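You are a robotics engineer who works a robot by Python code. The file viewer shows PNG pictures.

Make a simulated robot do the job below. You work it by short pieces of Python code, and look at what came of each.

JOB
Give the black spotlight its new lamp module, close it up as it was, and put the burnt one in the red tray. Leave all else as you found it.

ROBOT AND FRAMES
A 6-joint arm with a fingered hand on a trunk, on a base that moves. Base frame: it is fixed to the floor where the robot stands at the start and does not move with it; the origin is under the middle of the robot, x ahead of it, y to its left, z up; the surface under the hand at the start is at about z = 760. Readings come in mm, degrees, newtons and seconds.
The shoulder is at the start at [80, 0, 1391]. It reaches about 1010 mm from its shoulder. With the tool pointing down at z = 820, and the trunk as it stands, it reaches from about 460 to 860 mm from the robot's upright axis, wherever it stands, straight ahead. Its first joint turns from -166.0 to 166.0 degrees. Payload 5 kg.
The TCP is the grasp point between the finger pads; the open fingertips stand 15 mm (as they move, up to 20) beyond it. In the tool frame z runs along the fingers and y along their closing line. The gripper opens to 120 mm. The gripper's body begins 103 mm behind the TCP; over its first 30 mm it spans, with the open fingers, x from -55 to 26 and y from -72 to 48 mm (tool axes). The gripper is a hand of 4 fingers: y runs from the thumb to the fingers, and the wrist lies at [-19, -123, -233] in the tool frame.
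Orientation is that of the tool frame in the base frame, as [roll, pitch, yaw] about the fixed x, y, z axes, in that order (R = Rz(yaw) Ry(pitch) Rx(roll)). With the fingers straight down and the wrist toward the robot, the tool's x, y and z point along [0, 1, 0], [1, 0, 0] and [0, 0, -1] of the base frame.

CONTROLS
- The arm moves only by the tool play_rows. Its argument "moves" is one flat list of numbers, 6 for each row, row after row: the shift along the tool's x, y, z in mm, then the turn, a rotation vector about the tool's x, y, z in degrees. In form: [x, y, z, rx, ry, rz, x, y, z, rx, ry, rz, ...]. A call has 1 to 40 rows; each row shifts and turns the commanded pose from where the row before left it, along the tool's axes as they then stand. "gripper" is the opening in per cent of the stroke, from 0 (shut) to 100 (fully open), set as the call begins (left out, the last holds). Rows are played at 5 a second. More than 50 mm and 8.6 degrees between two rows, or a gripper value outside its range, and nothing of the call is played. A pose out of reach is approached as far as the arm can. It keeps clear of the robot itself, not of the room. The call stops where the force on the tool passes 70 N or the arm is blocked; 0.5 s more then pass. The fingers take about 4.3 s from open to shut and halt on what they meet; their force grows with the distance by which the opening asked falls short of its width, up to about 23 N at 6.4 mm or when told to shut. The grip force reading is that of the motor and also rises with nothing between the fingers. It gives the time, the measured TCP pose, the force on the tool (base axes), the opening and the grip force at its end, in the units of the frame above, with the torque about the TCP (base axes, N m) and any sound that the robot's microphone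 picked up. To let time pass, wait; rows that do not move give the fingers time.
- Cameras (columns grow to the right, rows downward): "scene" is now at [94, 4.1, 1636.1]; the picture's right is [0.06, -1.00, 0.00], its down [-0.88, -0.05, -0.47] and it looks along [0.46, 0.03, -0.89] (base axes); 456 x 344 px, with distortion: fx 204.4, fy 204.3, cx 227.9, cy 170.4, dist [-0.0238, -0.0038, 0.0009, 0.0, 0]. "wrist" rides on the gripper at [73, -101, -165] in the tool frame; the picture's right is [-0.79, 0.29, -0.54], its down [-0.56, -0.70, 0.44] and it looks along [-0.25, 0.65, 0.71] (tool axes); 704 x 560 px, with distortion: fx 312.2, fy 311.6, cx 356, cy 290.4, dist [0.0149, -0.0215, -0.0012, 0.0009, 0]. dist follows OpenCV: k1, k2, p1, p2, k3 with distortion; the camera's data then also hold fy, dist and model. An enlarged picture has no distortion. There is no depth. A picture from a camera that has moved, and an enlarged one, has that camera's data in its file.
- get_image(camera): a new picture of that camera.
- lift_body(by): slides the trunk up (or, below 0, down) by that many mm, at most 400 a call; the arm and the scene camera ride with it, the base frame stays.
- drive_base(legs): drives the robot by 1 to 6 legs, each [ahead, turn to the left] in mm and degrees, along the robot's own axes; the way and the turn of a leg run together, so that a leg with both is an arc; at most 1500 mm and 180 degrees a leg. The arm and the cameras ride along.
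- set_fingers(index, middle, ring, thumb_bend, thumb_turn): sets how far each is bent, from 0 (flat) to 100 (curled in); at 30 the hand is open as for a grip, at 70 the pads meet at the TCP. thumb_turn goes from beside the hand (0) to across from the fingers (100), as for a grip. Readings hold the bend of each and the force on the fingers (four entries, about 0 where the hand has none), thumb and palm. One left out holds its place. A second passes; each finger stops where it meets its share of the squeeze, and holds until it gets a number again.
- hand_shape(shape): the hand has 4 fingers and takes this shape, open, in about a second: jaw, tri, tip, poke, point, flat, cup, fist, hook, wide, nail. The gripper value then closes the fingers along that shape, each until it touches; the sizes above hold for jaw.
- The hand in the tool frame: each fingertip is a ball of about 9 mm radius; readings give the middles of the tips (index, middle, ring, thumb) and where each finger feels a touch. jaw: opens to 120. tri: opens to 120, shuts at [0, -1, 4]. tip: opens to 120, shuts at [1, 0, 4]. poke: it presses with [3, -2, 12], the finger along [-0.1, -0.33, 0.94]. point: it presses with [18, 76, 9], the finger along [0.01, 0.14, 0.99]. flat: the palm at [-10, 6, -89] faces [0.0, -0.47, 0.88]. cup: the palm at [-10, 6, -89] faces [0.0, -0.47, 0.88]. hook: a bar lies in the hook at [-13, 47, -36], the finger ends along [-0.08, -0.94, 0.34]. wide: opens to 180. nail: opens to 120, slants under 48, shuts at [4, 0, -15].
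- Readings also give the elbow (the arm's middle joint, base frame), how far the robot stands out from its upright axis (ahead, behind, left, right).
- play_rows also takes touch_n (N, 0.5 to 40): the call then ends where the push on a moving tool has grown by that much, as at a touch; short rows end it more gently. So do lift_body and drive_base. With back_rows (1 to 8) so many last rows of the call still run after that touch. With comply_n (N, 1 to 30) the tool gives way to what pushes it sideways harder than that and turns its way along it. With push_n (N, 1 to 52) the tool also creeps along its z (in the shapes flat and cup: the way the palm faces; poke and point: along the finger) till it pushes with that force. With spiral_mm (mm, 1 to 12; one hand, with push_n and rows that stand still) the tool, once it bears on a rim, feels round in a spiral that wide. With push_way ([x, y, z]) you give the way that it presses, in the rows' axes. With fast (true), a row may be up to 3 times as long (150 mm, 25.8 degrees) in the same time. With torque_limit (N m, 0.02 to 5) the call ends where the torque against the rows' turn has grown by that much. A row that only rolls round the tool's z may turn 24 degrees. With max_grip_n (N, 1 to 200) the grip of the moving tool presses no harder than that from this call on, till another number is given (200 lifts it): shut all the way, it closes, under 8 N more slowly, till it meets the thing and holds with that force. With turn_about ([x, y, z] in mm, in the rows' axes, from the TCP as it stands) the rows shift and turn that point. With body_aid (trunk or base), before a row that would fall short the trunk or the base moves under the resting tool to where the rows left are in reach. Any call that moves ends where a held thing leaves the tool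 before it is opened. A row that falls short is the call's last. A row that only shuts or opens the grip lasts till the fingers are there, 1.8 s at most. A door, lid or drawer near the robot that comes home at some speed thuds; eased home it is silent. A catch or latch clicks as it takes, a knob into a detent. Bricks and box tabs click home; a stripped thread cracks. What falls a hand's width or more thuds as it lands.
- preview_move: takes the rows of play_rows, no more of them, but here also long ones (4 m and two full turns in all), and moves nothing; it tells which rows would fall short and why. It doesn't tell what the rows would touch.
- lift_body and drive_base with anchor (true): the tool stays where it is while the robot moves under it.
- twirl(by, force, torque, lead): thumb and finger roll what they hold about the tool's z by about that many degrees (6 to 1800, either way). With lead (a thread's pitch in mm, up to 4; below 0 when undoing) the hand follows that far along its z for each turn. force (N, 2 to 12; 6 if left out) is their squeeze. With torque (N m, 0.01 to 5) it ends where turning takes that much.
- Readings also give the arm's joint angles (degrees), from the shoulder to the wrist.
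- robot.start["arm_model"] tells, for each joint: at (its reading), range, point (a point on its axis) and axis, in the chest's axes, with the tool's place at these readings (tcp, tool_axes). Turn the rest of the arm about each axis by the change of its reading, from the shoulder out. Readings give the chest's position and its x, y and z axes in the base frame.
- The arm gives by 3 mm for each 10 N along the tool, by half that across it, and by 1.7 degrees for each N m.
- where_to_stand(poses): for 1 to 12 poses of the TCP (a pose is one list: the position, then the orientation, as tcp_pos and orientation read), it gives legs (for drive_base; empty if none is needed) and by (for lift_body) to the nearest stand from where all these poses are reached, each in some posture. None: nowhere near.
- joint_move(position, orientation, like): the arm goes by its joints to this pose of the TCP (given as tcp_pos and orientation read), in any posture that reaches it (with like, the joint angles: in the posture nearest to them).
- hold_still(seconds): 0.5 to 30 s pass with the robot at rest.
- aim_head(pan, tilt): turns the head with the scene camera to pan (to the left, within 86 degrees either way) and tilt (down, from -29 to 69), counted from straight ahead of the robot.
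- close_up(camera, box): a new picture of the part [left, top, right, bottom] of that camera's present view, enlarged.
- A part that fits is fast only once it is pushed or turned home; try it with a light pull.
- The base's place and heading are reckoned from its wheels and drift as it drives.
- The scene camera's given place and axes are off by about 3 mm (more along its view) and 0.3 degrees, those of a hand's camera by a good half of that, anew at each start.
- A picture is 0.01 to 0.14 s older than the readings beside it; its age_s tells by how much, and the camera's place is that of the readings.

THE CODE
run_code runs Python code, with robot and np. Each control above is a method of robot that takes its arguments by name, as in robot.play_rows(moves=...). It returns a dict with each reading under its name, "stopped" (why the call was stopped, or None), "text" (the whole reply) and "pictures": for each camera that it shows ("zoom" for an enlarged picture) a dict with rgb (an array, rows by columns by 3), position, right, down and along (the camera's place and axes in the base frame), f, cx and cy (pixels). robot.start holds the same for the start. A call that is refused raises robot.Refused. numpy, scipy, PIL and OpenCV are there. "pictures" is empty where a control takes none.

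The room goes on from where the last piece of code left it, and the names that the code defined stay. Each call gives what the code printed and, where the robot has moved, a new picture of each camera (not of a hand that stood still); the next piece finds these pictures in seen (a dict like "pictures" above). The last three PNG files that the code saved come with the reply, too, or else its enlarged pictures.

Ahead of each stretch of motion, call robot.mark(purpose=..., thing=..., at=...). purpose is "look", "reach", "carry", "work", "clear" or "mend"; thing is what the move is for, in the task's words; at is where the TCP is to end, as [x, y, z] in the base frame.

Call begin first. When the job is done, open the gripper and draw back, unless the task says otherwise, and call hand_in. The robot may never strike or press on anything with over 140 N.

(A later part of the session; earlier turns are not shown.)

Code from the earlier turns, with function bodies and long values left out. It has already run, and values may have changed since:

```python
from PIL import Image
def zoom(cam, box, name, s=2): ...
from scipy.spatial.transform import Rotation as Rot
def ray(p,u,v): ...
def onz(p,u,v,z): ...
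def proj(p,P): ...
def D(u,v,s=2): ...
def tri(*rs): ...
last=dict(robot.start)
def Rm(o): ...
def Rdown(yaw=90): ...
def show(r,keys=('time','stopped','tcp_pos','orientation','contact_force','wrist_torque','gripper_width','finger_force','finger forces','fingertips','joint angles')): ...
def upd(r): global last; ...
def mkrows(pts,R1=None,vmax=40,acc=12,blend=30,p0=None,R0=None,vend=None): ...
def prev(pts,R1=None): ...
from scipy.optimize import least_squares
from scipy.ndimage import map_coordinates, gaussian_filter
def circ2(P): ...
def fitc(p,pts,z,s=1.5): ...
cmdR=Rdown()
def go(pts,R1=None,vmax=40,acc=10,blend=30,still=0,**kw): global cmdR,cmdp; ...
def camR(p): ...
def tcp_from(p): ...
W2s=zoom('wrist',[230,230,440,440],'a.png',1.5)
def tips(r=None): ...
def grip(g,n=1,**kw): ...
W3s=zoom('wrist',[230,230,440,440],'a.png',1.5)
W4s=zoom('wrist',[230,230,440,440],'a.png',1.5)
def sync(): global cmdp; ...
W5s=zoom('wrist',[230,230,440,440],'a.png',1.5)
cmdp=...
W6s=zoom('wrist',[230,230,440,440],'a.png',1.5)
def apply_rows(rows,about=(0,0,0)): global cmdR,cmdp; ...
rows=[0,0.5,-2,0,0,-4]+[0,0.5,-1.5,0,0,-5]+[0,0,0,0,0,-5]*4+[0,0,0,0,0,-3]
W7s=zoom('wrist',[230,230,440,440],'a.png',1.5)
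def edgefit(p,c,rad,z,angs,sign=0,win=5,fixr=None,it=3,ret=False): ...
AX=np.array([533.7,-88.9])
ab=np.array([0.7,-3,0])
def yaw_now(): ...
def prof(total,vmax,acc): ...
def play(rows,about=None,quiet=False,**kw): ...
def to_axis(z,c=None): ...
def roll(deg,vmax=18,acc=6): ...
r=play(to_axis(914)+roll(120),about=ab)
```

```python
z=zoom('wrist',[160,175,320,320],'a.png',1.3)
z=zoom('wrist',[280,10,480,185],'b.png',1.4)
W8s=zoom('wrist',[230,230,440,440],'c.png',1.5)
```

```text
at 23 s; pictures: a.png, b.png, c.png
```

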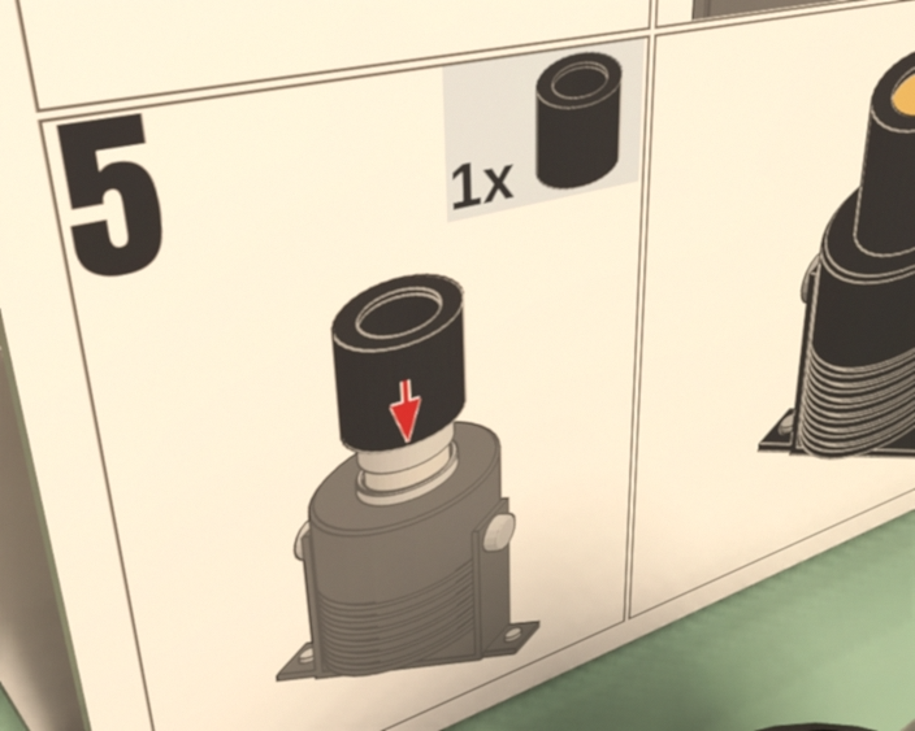

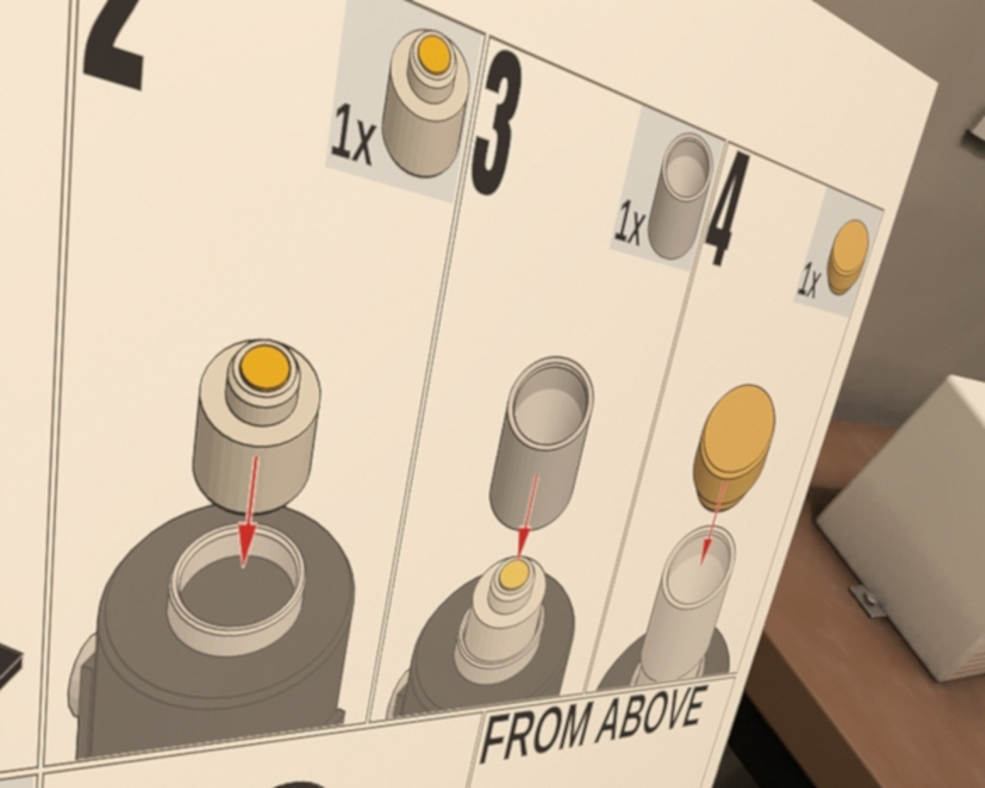

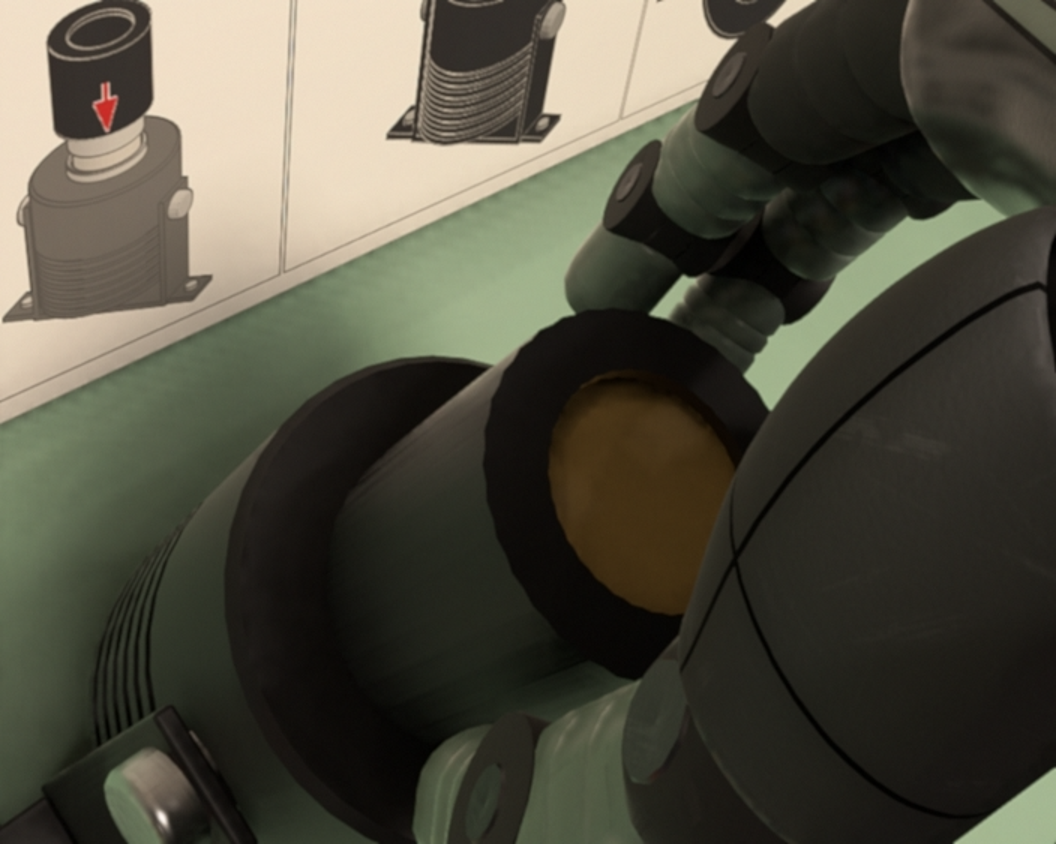

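```python
robot.mark(purpose='work',thing='black sleeve of the spotlight',at=[537,-89,917])
r=play([0]*6,gripper=0,max_grip_n=20)
rows=roll(-66,8,4); rows[2]=-1.2; rows[8]=-1.2
r=play(rows,about=ab,torque_limit=0.35)
W9s=zoom('wrist',[230,230,440,440],'c.png',1.5); print(cmdp)
```

```text
{'stopped': None, 'time': 24.4, 'tcp_pos': [533.1, -91.0, 913.0], 'orientation': [179.8, -0.2, 24.0], 'contact_force': [0.4, -0.8, -0.3], 'mean force': [0.15, -0.68, -0.06], 'wrist_torque': [0.01, 0.03, 0.02], 'gripper_width': 46.7, 'finger_force': 20.3, 'finger forces': [9.2, 9.8, 0.0, 0.0, 18.0, 0.0], 'fingertips': [[12.3, 29.3, 5.2], [-11.2, 29.7, 4.9], [-33.1, -8.1, -71.9], [0.1, -38.0, 2.8]], 'touch': [[10.4, 24.9, 4.7], [-9.1, 22.3, 5.6], None, [1.4, -30.7, 3.2]], 'joint angles': [-2.0, 5.9, 0.0, 117.6, -35.2, -104.4, 53.2], "joints allow a turn about the tool's z of": [20.0, -130.0]}
{'stopped': None, 'time': 26.8, 'tcp_pos': [537.3, -89.3, 914.4], 'orientation': [180.0, 0.1, 90.1], 'contact_force': [-1.5, 2.6, -7.9], 'wrist_torque': [0.0, -0.03, -0.05], 'gripper_width': 44.7, 'finger_force': 20.0, 'finger forces': [9.2, 8.8, 0.0, 0.0, 19.2, 0.0], 'fingertips': [[12.0, 29.5, 5.1], [-11.0, 28.0, 5.6], [-33.2, -5.4, -78.0], [1.6, -39.3, 3.9]], 'touch': [[11.8, 22.9, 4.9], [-8.6, 22.0, 4.8], None, [2.8, -32.5, 4.7]], 'joint angles': [18.0, 1.5, 0.0, 123.2, 10.7, -89.1, -14.9], "joints allow a turn about the tool's z of": [80.0, -60.0]}
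[536.7 -89.6 916.4]
at 27 s; pictures: scene, wrist, c.png
```

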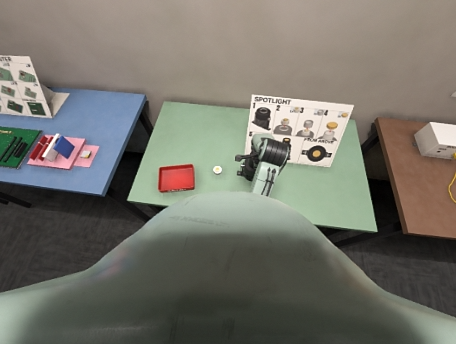

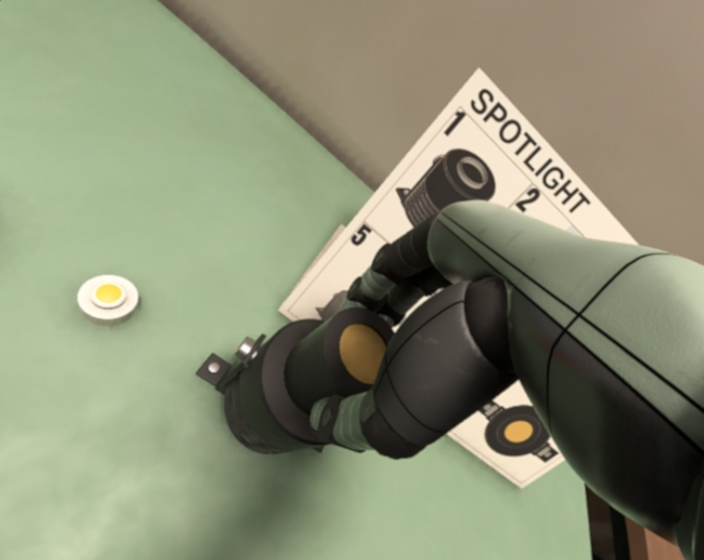

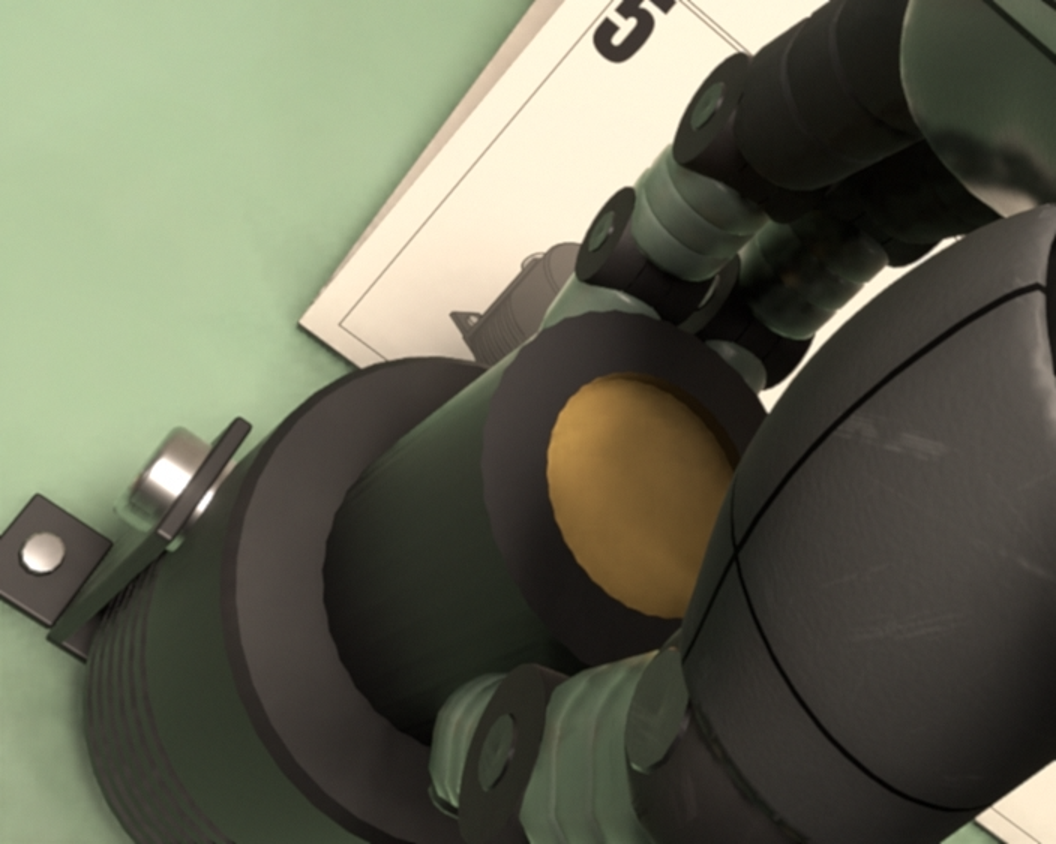

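```python
def caprise(p,yaw=0,h=0):
    top=edgefit(p,(535.3,-89.3),29.1,931.5+h,np.r_[-35:-22:3,20:205:3]+yaw,win=9,fixr=29.25)
    bot=edgefit(p,(535.3,-89.3),29.1,872+h,np.r_[75:180:3]+yaw,sign=1,win=9,fixr=29.1)
    body=edgefit(p,(535.3,-89.3),44.3,872,np.r_[50:185:3]+yaw,sign=-1,win=7,fixr=44.3)
    hole=edgefit(p,top[0][:2],18.8,931.5+h,np.r_[60:220:3]+yaw,sign=-1,win=7,fixr=18.8)
    v=body[0][:2]-p['position'][:2]; L=np.linalg.norm(v); v/=L
    out=[]
    for f,z in ((top,931.5),(bot,872),(hole,931.5)):
        out.append(round(h+float((f[0][:2]-body[0][:2])@v*(p['position'][2]-z)/L),2))
    return out,body[0][:2]
for p in (W2s,W3s,W4s,W5s,W9s): print(caprise(p))
print(caprise(W6s,22),caprise(W7s,54))
```

```text
([-0.94, -0.55, -0.98], array([535.63, -89.64]))
([-0.96, -0.56, -0.99], array([535.57, -89.66]))
([-1.63, -0.77, -1.63], array([534.86, -90.21]))
([-0.9, -0.57, -1.01], array([534.98, -91.2 ]))
([-1.05, -0.41, -1.06], array([534.34, -90.31]))
([-1.07, -0.57, -1.09], array([536.31, -89.88])) ([-1.28, -0.57, -1.26], array([536.88, -87.96]))
at 27 s; pictures: none, as the robot has not moved
```

```python
def joint(p,yaw=0,h0=0):
    _,_,Ub=edgefit(p,(535.3,-89.3),44.3,872,np.r_[35:195:1.]+yaw,sign=-1,win=7,ret=True)
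    _,_,Uc=edgefit(p,(535.3,-89.3),29.1,872+h0,np.r_[75:180:1.]+yaw,sign=1,win=9,fixr=29.1,ret=True)
    t,_,Uh=edgefit(p,(535.3,-89.3),18.8,931.5+h0,np.r_[60:225:1.]+yaw,sign=-1,win=14,ret=True)
    def res(x):
        out=[]
        for U,z,rr in ((Ub,872+x[2],44.3),(Uc,872+x[2]+x[3],29.1),(Uh,931.5+x[2]+x[4],18.8)):
            P=np.array([onz(p,*u,z)[:2] for u in U]); out.append(np.linalg.norm(P-x[:2],axis=1)-rr)
        return np.concatenate(out)
    f=least_squares(res,[535,-89,0,h0,h0],loss='soft_l1',f_scale=0.15)
    P=np.array([onz(p,*u,872+f.x[2]+f.x[3])[:2] for u in Uc])-f.x[:2]
    a=np.arctan2(P[:,1],P[:,0]); e=np.linalg.norm(P,axis=1); e-=e.mean()
    sp={N:(e*np.exp(1j*N*a)).mean() for N in range(12,50)}
    N=max(sp,key=lambda n:abs(sp[n]))
    return f.x,N,[(n,round(abs(sp[n]),3),round(np.degrees(np.angle(sp[n]))/n%(360/n),1)) for n in (24,32)]
for nm,p,y in (('W2',W2s,0),('W3',W3s,0),('W4',W4s,0),('W5',W5s,0),('W6',W6s,22),('W7',W7s,54),('W9',W9s,0)): print(nm,joint(p,y))
z=zoom('wrist',[270,320,360,430],'a.png',1.3)
im=np.clip((z['rgb']/255.)**0.6*330,0,255).astype(np.uint8); Image.fromarray(im).resize((im.shape[1]*3//2,im.shape[0]*3//2)).save('a.png')
```

```text
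W2 (array([535.26, -89.54,   0.92,  -0.94,  -1.59]), 36, [(24, np.float64(0.011), np.float64(1.3)), (32, np.float64(0.009), np.float64(9.2))])
W3 (array([535.19, -89.57,   0.91,  -0.94,  -1.59]), 36, [(24, np.float64(0.01), np.float64(0.9)), (32, np.float64(0.009), np.float64(9.4))])
W4 (array([535.02, -90.28,  -0.52,  -0.98,  -1.76]), 36, [(24, np.float64(0.013), np.float64(0.7)), (32, np.float64(0.009), np.float64(8.6))])
W5 (array([534.7 , -91.1 ,   0.76,  -0.94,  -1.55]), 36, [(24, np.float64(0.01), np.float64(0.9)), (32, np.float64(0.008), np.float64(9.4))])
W6 (array([536.03, -89.89,   0.68,  -0.91,  -1.61]), 35, [(24, np.float64(0.013), np.float64(8.1)), (32, np.float64(0.008), np.float64(9.0))])
W7 (array([536.93, -87.92,  -0.21,  -0.73,  -1.45]), 35, [(24, np.float64(0.01), np.float64(9.5)), (32, np.float64(0.008), np.float64(7.3))])
W9 (array([534.64, -90.42,  -0.84,  -0.45,  -0.92]), 36, [(24, np.float64(0.004), np.float64(2.0)), (32, np.float64(0.007), np.float64(8.3))])
at 27 s; pictures: a.png
```

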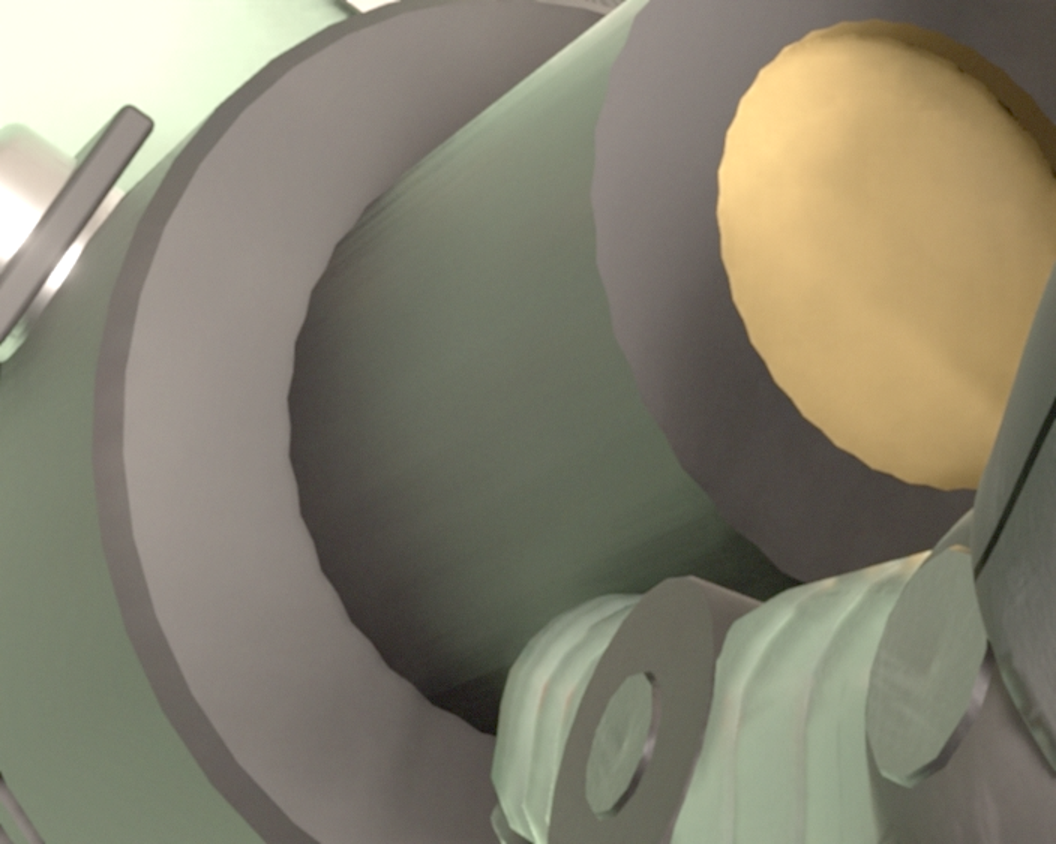

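```python
AM=robot.start['arm_model']
def fk(q):
    R=np.eye(3);t=np.zeros(3);pts=[]
    for i in range(7):
        ax=np.array(AM['axis'][i]);p=np.array(AM['point'][i]); pts.append(R@p+t)
        if np.linalg.norm(ax)<.5: continue
        Ri=Rot.from_rotvec(ax/np.linalg.norm(ax)*np.radians(q[i]-AM['at'][i])).as_matrix()
        t=t+R@(p-Ri@p);R=R@Ri
    return R@np.array(AM['tcp'])+t,R@np.array(AM['tool_axes']).T,pts
def ik(P,Rt,q0,h=0):
    def f(q):
        p,R,_=fk(q); return np.r_[p+[0,0,1391.5+h]-P,200*Rot.from_matrix(R@Rt.T).as_rotvec(),q[2]]
    return least_squares(f,q0).x
for h in (0,100,160):
    print(h)
    for sg in (1,-1):
        q=np.array(last['joint angles'])
        for d in range(0,181,15):
            q=ik([534,-89,916],Rdown(90+sg*d),q,h)
            if d>=60: print('  ',90+sg*d,np.round(q), np.round(fk(q)[2][3]+[0,0,1391.5+h]))
            if abs(q[5])>115: break
```

```text
0
   150 [  27.   15.    0.  105.   40. -112.  -68.] [ 210.  -65. 1009.]
   165 [  26.   20.   -0.   99.   42. -119.  -80.] [ 235.  -75. 1021.]
   30 [  -1.    5.    0.  119.  -33. -102.   48.] [153.   1. 989.]
   15 [  -4.    9.    0.  115.  -39. -110.   61.] [179.   6. 995.]
   0 [  -4.   13.    0.  109.  -43. -117.   73.] [ 206.   10. 1003.]
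100
   150 [  27.   12.    0.   93.   38. -100.  -78.] [ 187.  -54. 1100.]
   165 [  26.   16.    0.   87.   38. -107.  -91.] [ 215.  -65. 1111.]
   180 [  24.   20.    0.   80.   37. -113. -103.] [ 242.  -73. 1123.]
   195 [  22.   24.    0.   74.   33. -119. -116.] [ 267.  -75. 1136.]
   30 [ -1.   0.  -0. 107. -32. -88.  57.] [ 120.    1. 1085.]
   15 [ -4.   4.  -0. 103. -36. -97.  71.] [ 147.    4. 1088.]
   0 [  -4.    8.    0.   97.  -38. -105.   84.] [ 178.    8. 1095.]
   -15 [  -4.   13.   -0.   91.  -38. -113.   97.] [ 209.   10. 1104.]
   -30 [  -3.   17.   -0.   85.  -35. -119.  110.] [ 239.    9. 1115.]
160
   150 [ 27.  11.  -0.  84.  37. -92. -84.] [ 184.  -52. 1159.]
   165 [ 26.  16.   0.  77.  37. -99. -97.] [ 214.  -65. 1170.]
   180 [  24.   20.    0.   70.   35. -105. -109.] [ 243.  -73. 1184.]
   195 [  22.   25.    0.   64.   31. -110. -122.] [ 271.  -77. 1198.]
   210 [  19.   28.    0.   58.   25. -113. -135.] [ 295.  -75. 1212.]
   225 [  16.   31.   -0.   53.   19. -116. -148.] [ 314.  -69. 1224.]
   30 [ -1.  -1.   0.  98. -32. -79.  62.] [ 114.    1. 1144.]
   15 [ -4.   3.  -0.  93. -36. -89.  77.] [ 142.    4. 1147.]
   0 [ -4.   8.   0.  88. -37. -97.  90.] [ 174.    7. 1154.]
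   -15 [  -4.   13.    0.   82.  -36. -105.  103.] [ 206.    9. 1163.]
   -30 [  -3.   17.    0.   75.  -33. -111.  116.] [ 238.    9. 1175.]
   -45 [  -1.   22.   -0.   68.  -27. -116.  130.] [ 268.    4. 1188.]
at 27 s; pictures: none, as the robot has not moved
```

```python
def roll(deg,vmax=18,acc=6,dz=0):
    return sum([[0,0,-dz*a/deg,0,0,a] for a in prof(deg,vmax,acc)],[])
robot.mark(purpose='work',thing='black sleeve of the spotlight',at=[536,-87,917])
r=play(roll(-56,12,5,dz=0.2),about=ab,torque_limit=0.4)
turned=176
if not r['stopped'] and r['contact_force'][2]<-3:
    robot.mark(purpose='reach',thing='black sleeve of the spotlight',at=[532,-91,915])
    r=play([0]*6,gripper=61)
    r=upd(robot.lift_body(by=150,anchor=True)); print(r['text'])
    print(cmdp); sync()
    print(robot.preview_move(moves=to_axis(915)+roll(171))['text'])
```

```text
{'stopped': None, 'time': 28.6, 'tcp_pos': [536.5, -87.0, 913.5], 'orientation': [-180.0, 0.2, 146.4], 'contact_force': [-1.3, 0.0, -4.3], 'wrist_torque': [-0.03, 0.02, -0.08], 'gripper_width': 44.7, 'finger_force': 20.1, 'finger forces': [9.7, 9.0, 0.1, 0.0, 19.1, 0.0], 'fingertips': [[12.0, 29.5, 5.1], [-11.0, 28.0, 5.6], [-33.2, -5.4, -78.0], [1.6, -39.3, 3.9]], 'touch': [[11.3, 23.7, 5.5], [-9.5, 23.3, 4.6], None, [3.2, -32.5, 4.4]], 'joint angles': [26.2, 14.3, 0.0, 106.5, 39.3, -109.8, -65.1], "joints allow a turn about the tool's z of": [140.0, -10.0]}
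{'stopped': None, 'time': 30.5, 'tcp_pos': [536.6, -87.2, 913.3], 'orientation': [-180.0, 0.1, 146.3], 'contact_force': [-0.2, 0.1, -0.4], 'mean force': [-0.64, 0.43, -0.5], 'wrist_torque': [-0.03, 0.0, -0.01], 'gripper_width': 73.1, 'finger_force': 0.0, 'finger forces': [0.0, 0.0, 0.0, 0.1, 0.0, 0.0], 'fingertips': [[10.5, 45.4, 5.4], [-10.4, 46.0, 5.2], [-34.0, -8.3, -66.5], [0.4, -47.2, 3.2]], 'joint angles': [26.2, 14.4, 0.0, 106.4, 39.3, -109.7, -65.0], "joints allow a turn about the tool's z of": [140.0, -10.0]}
time: 33.3
tcp_pos: [535.3, -87.1, 913.0]
orientation: [-180.0, 0.1, 146.3]
contact_force: [0.4, 0.2, -0.4]
wrist_torque: [-0.02, -0.03, -0.01]
gripper_width: 73.1
finger_force: 0.1
shape: tri
bend: [46.0, 45.0, 95.0, 46.0, 99.0]
finger forces: [0.1, 0.1, 0.1, 0.1, 0.0, 0.0]
fingertips: [[10.5, 45.4, 5.4], [-10.4, 46.0, 5.2], [-34.0, -8.3, -66.5], [0.4, -47.2, 3.2]]
joint angles: [26.2, 9.9, 0.0, 86.6, 36.6, -90.5, -80.1]
elbow: [178.4, -45.0, 1145.8]
trunk travel left (down, up): [-820.0, 20.0]
robot x, y, heading: [0.4, -0.1, -0.1]
stands out: [606.0, 296.0, 338.0, 338.0]
chest position: [0.3, 0.8, 1541.5]
chest axes: [[1.0, 0.0, 0.0], [0.0, 1.0, 0.0], [0.0, 0.0, 1.0]]
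head pan, tilt: [3.6, 62.2]
[535.96 -86.8  916.6 ]
cmd [536.75 -86.08 914.31]
every row is in reach
fingertips at the last pose, as now bent (base frame): [[527.0, -132.0, 910.0], [506.0, -124.0, 910.0], [509.0, -65.0, 981.0], [556.0, -44.0, 912.0]]
at 33 s; pictures: scene, wrist
```

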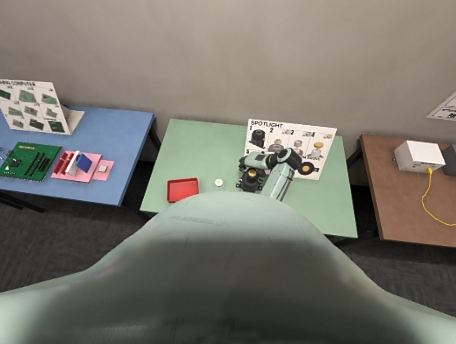

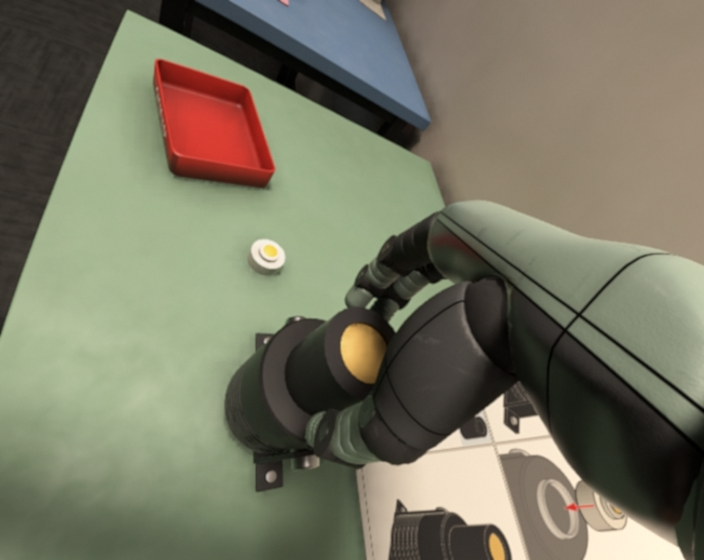

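```python
KEY='fingertips at the last pose, as now bent (base frame)'
def sync():
    global cmdp,cmdR
    f=lambda v:np.array(robot.preview_move(moves=list(map(float,v))+[0,0,0])[KEY])
    M=np.stack([(f(e*1000)-f(-e*1000)).mean(0)/2000 for e in np.eye(3)],1)
    U,S,Vt=np.linalg.svd(M)
    if abs(S-1).max()<0.01: cmdR=U@Vt
    else: print('orientation sync failed',S)
    est=[(f([d,d,d])-np.array(last['fingertips'])@cmdR.T)[[0,1,3]].mean(0)-cmdR@np.array([d,d,d]) for d in (0,.25,.5,.75)]
    cmdp=np.mean(est,0); print('cmd',cmdp,Rot.from_matrix(cmdR).as_euler('xyz',degrees=True))
sync()
def swing(yaw1,z,vmax=18,acc=6,c=None,front=False):
    # rows that turn about the grip centre to yaw1, ending on the axis at height z
    y0=yaw_now(); y0=y0+360 if y0<-90 else y0
    c=AX if c is None else c
    pr=prof(y0-yaw1,vmax,acc); d=np.r_[c,z]-(cmdp+cmdR@ab)
    tilt=Rot.from_matrix(cmdR.T@Rdown(y0)).as_rotvec(degrees=True)
    rows=[];R=cmdR.copy()
    for i,a in enumerate(pr):
        w=(1. if i==0 else 0.) if front else a/pr.sum()
        rv=np.array([0,0,a])+(tilt if i==0 else 0)
        rows+=list(R.T@d*w)+list(rv); R=R@Rot.from_rotvec(np.radians(rv)).as_matrix()
    return rows
r=play(swing(-25,915,22,7,front=True),about=ab)
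robot.mark(purpose='work',thing='black sleeve of the spotlight',at=[537,-89,918])
r=play([0]*6,gripper=0,max_grip_n=18)
rows=roll(-115,16,6); rows[2]=-2.2; rows[-4]=-0.5
r=play(rows,about=ab,torque_limit=0.4); turned+=115
W10s=zoom('wrist',[230,230,440,440],'c.png',1.5); print(cmdp,turned,joint(W10s,0,1)[0])
```

```text
cmd [536.74 -86.07 914.31] [-179.99    0.16  145.98]
{'stopped': None, 'time': 36.5, 'tcp_pos': [532.3, -91.9, 914.5], 'orientation': [179.9, -0.1, -24.8], 'contact_force': [-0.2, 0.2, 0.3], 'wrist_torque': [-0.01, -0.01, 0.01], 'gripper_width': 73.2, 'finger_force': 0.1, 'finger forces': [0.1, 0.0, 0.0, 0.0, 0.0, 0.0], 'fingertips': [[10.5, 45.4, 5.4], [-10.4, 46.0, 5.2], [-34.0, -8.3, -66.5], [0.4, -47.2, 3.2]], 'joint angles': [-3.3, 15.3, 0.0, 79.5, -34.6, -110.5, 110.5], "joints allow a turn about the tool's z of": [10.0, -230.0]}
{'stopped': None, 'time': 38.6, 'tcp_pos': [532.0, -92.1, 914.1], 'orientation': [179.9, 0.0, -24.9], 'contact_force': [-1.0, -1.2, -1.0], 'mean force': [-0.18, -0.47, 0.08], 'wrist_torque': [0.03, -0.01, -0.04], 'gripper_width': 45.8, 'finger_force': 17.7, 'finger forces': [7.5, 9.7, 0.0, 0.0, 17.2, 0.0], 'fingertips': [[11.3, 28.1, 4.8], [-11.2, 28.2, 5.6], [-32.9, -7.8, -73.7], [0.5, -40.5, 2.9]], 'touch': [[9.3, 22.1, 3.9], [-7.9, 22.1, 4.6], None, [0.8, -32.8, 2.7]], 'joint angles': [-3.3, 15.3, 0.0, 79.4, -34.6, -110.4, 110.2], "joints allow a turn about the tool's z of": [10.0, -230.0]}
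{'stopped': None, 'time': 40.9, 'tcp_pos': [538.7, -89.1, 917.0], 'orientation': [179.7, 0.2, 89.9], 'contact_force': [2.3, 2.1, -5.5], 'wrist_torque': [0.0, -0.11, -0.05], 'gripper_width': 42.9, 'finger_force': 18.1, 'finger forces': [10.1, 10.9, 0.0, 0.0, 16.8, 0.0], 'fingertips': [[10.7, 29.4, 5.1], [-11.2, 28.2, 5.6], [-32.7, -5.5, -78.5], [2.7, -38.9, 4.0]], 'touch': [[7.5, 22.6, 5.8], [-7.4, 23.1, 5.2], None, [1.8, -31.9, 3.9]], 'joint angles': [17.9, -4.3, 0.0, 103.6, 11.9, -63.9, -19.8], "joints allow a turn about the tool's z of": [120.0, -120.0]}
[536.7 -89.6 917.7] 291 [534.88 -90.82  -0.57   0.22  -0.3 ]
at 41 s; pictures: scene, wrist, c.png
```

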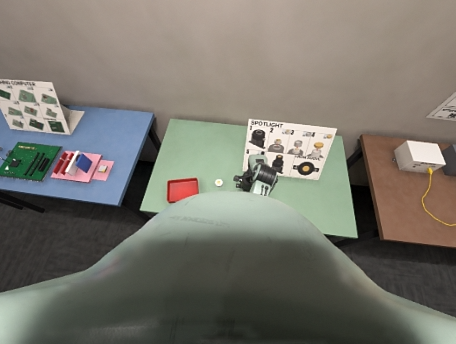

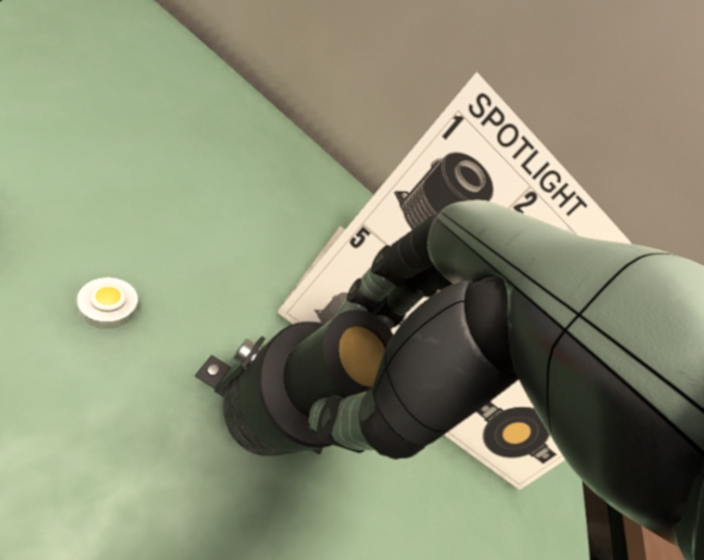

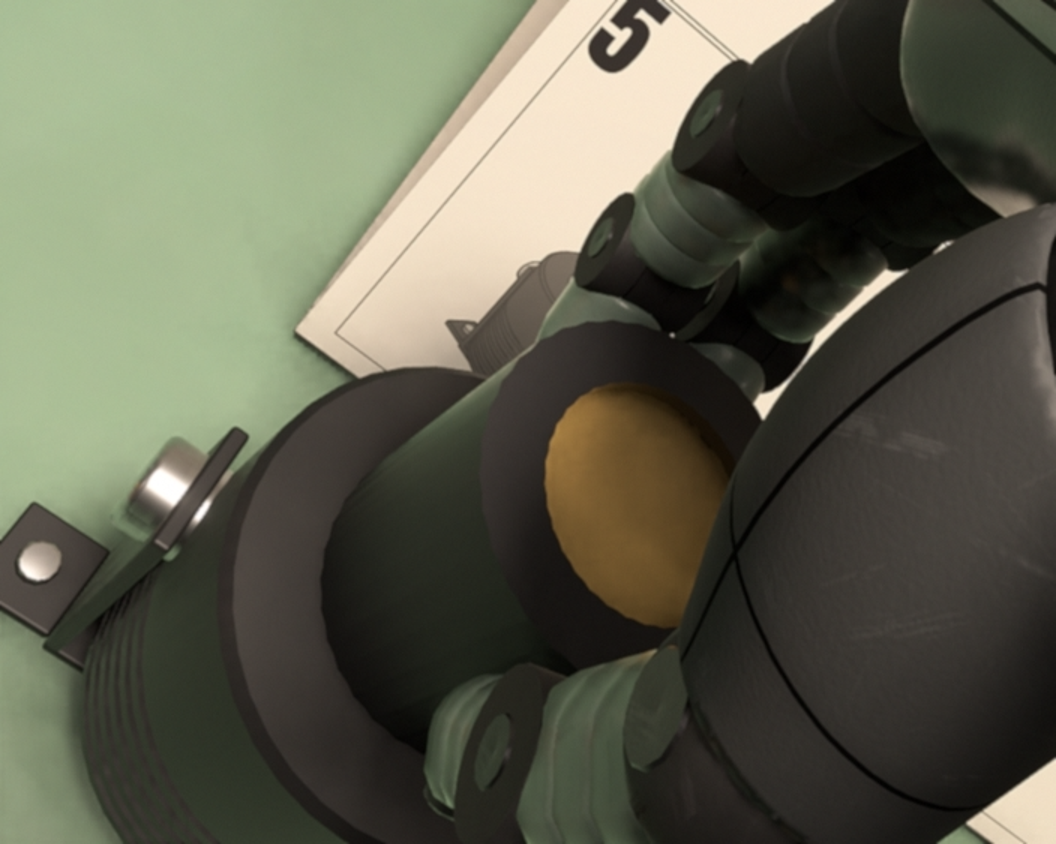

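```python
r=play(roll(-105,16,6,dz=0.8),about=ab,torque_limit=0.4); turned+=105
W11s=zoom('wrist',[230,230,440,440],'c.png',1.5); print(cmdp,turned,joint(W11s,105,1)[0])
```

```text
{'stopped': None, 'time': 43.1, 'tcp_pos': [533.3, -84.2, 915.8], 'orientation': [179.6, 0.2, -165.0], 'contact_force': [-3.4, 5.7, -2.6], 'wrist_torque': [0.12, 0.03, -0.08], 'gripper_width': 42.5, 'finger_force': 17.7, 'finger forces': [10.7, 13.1, 0.0, 0.0, 15.8, 0.0], 'fingertips': [[10.7, 29.4, 5.1], [-11.1, 28.4, 5.5], [-32.7, -5.5, -78.5], [-0.9, -39.9, 4.1]], 'touch': [[8.2, 23.9, 5.4], [-7.7, 22.6, 4.6], None, [-0.5, -31.5, 3.7]], 'joint angles': [21.7, 24.0, 0.0, 66.5, 31.7, -111.6, -120.5], "joints allow a turn about the tool's z of": [230.0, -10.0]}
[533.6  -85.82 918.5 ] 396 [535.53 -87.7    2.52   0.71  -0.51]
at 43 s; pictures: scene, wrist, c.png
```

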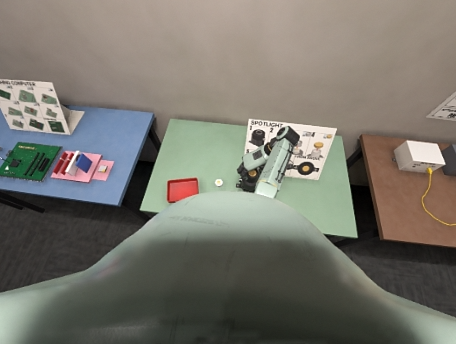

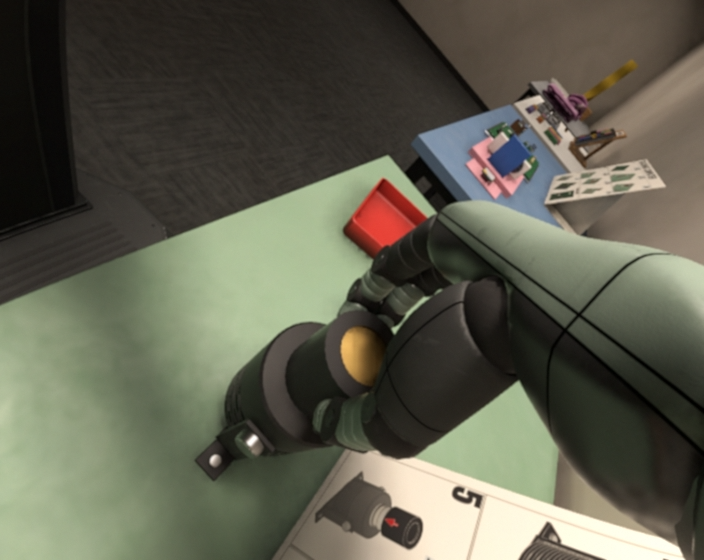

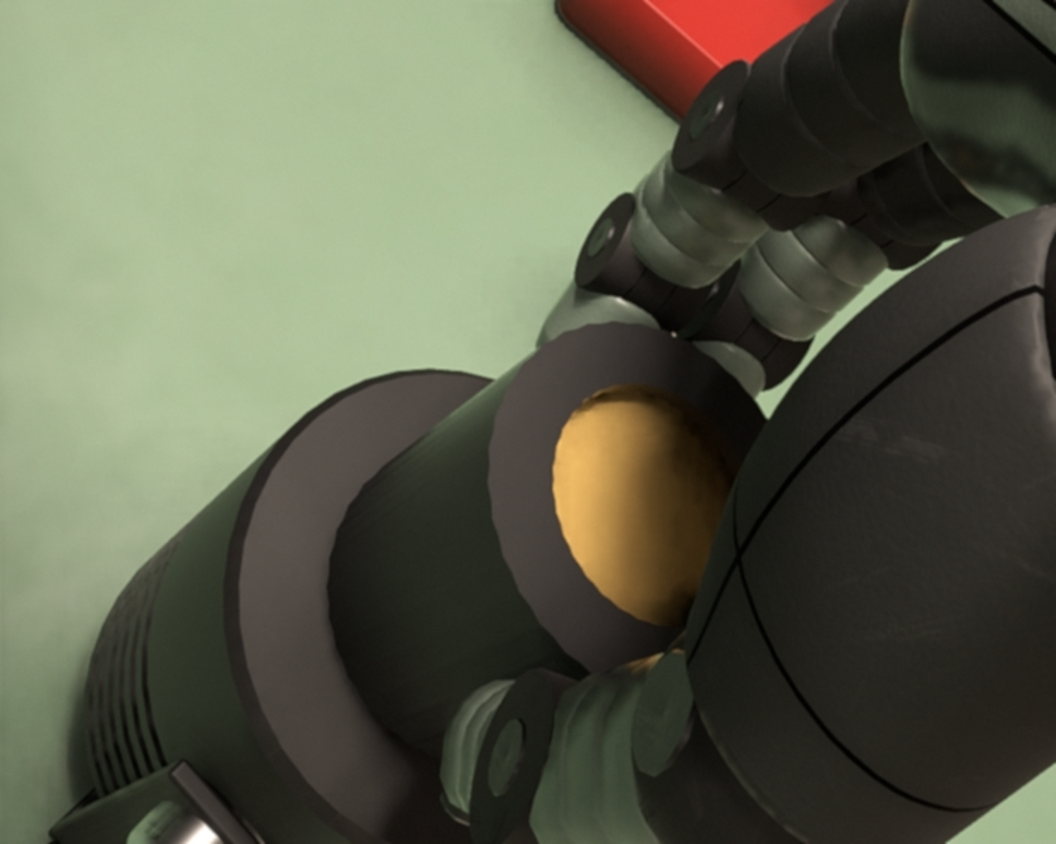

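```python
ab=np.array([0.5,-4,0])
def stroke_a(z):
    global turned
    robot.mark(purpose='reach',thing='black sleeve of the spotlight',at=[532,-92,z])
    r=play([0]*6,gripper=61,quiet=True)
    r=play(swing(-25,z,22,7),about=ab,quiet=True); assert not r['stopped'],r['stopped']
    robot.mark(purpose='work',thing='black sleeve of the spotlight',at=[537,-89,z+3])
    r=play([0]*6,gripper=0,max_grip_n=15)
    rows=roll(-115,16,6); rows[2]=-2.5; rows[-4]=-0.5
    r=play(rows,about=ab,torque_limit=0.4); turned+=115
    p=zoom('wrist',[230,230,440,440],'c.png',1.5); j=joint(p,0,turned/240-0.9)[0]
    print(cmdp,turned,j,'expected',turned/240-0.94)
    return r,j
r,j=stroke_a(916)
```

```text
{'stopped': None, 'time': 51.4, 'tcp_pos': [530.8, -92.1, 916.8], 'orientation': [-180.0, 0.2, -24.9], 'contact_force': [-0.5, -0.2, 1.6], 'mean force': [-0.12, 0.15, -0.11], 'wrist_torque': [-0.02, 0.0, -0.05], 'gripper_width': 44.9, 'finger_force': 14.8, 'finger forces': [7.9, 8.1, 0.0, 0.1, 15.3, 0.0], 'fingertips': [[11.4, 27.7, 5.4], [-11.1, 26.8, 5.7], [-32.8, -8.2, -72.2], [-0.3, -39.3, 4.0]], 'touch': [[10.2, 22.0, 5.8], [-8.9, 21.1, 5.0], None, [0.5, -32.9, 5.0]], 'joint angles': [-3.3, 15.2, 0.0, 79.8, -34.5, -110.7, 110.2], "joints allow a turn about the tool's z of": [10.0, -230.0]}
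{'stopped': None, 'time': 53.8, 'tcp_pos': [538.3, -90.1, 917.9], 'orientation': [179.8, 0.2, 90.3], 'contact_force': [-0.7, -0.4, -6.9], 'wrist_torque': [0.03, 0.02, -0.05], 'gripper_width': 43.3, 'finger_force': 14.8, 'finger forces': [8.0, 7.0, 0.0, 0.1, 14.4, 0.1], 'fingertips': [[11.4, 27.7, 5.4], [-11.1, 26.8, 5.7], [-33.2, -5.2, -77.1], [0.5, -40.1, 4.0]], 'touch': [[9.6, 22.0, 5.1], [-8.8, 21.1, 4.4], None, [2.2, -32.9, 3.8]], 'joint angles': [18.0, -4.1, 0.0, 103.6, 12.0, -64.1, -20.2], "joints allow a turn about the tool's z of": [120.0, -120.0]}
[537.7 -89.4 919. ] 511 [534.75 -90.54  -0.16   0.93   0.41] expected 1.189166666666667
at 54 s; pictures: scene, wrist, c.png
```

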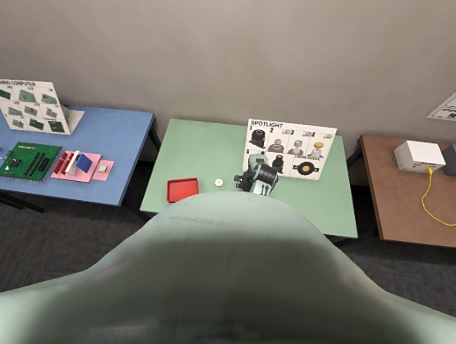

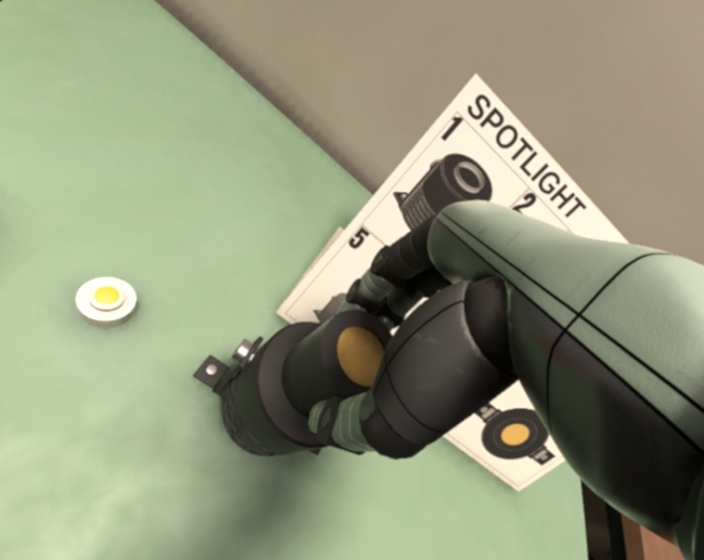

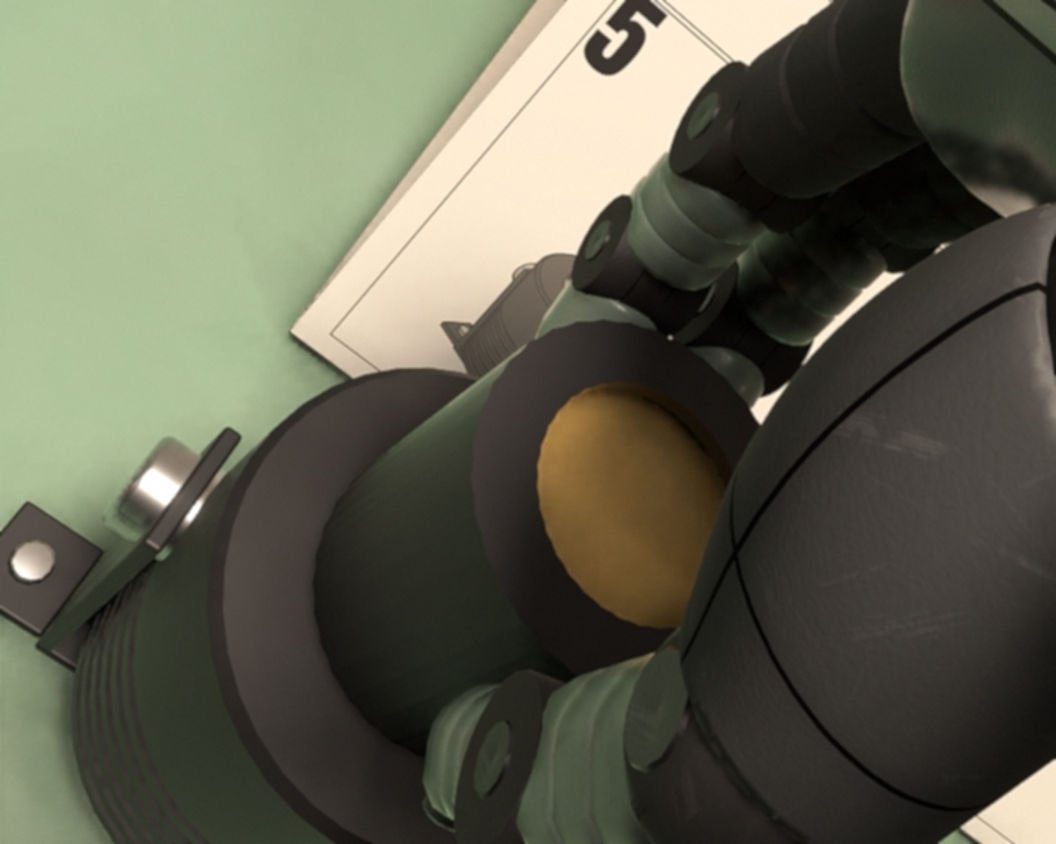

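```python
r=play(roll(-105,16,6,dz=1.2),about=ab,torque_limit=0.4); turned+=105
p=zoom('wrist',[230,230,440,440],'c.png',1.5); print(cmdp,turned,joint(p,105,2)[0],turned/250-0.94)
```

```text
{'stopped': None, 'time': 56.1, 'tcp_pos': [534.2, -83.6, 919.6], 'orientation': [179.8, 0.3, -165.0], 'contact_force': [0.7, 3.3, -8.5], 'wrist_torque': [0.11, 0.01, -0.05], 'gripper_width': 43.0, 'finger_force': 14.8, 'finger forces': [8.3, 8.4, 0.0, 0.1, 13.6, 0.0], 'fingertips': [[11.3, 28.7, 4.1], [-11.1, 26.8, 5.7], [-32.3, -5.7, -78.2], [-0.2, -40.2, 4.5]], 'touch': [[10.9, 22.0, 5.4], [-9.6, 21.1, 4.4], None, [1.3, -32.7, 3.9]], 'joint angles': [21.5, 23.8, 0.0, 67.2, 31.7, -111.8, -120.1], "joints allow a turn about the tool's z of": [230.0, -10.0]}
[533.15 -84.91 920.2 ] 616 [535.27 -87.98   0.14  -0.51   0.64] 1.524
at 56 s; pictures: scene, wrist, c.png
```

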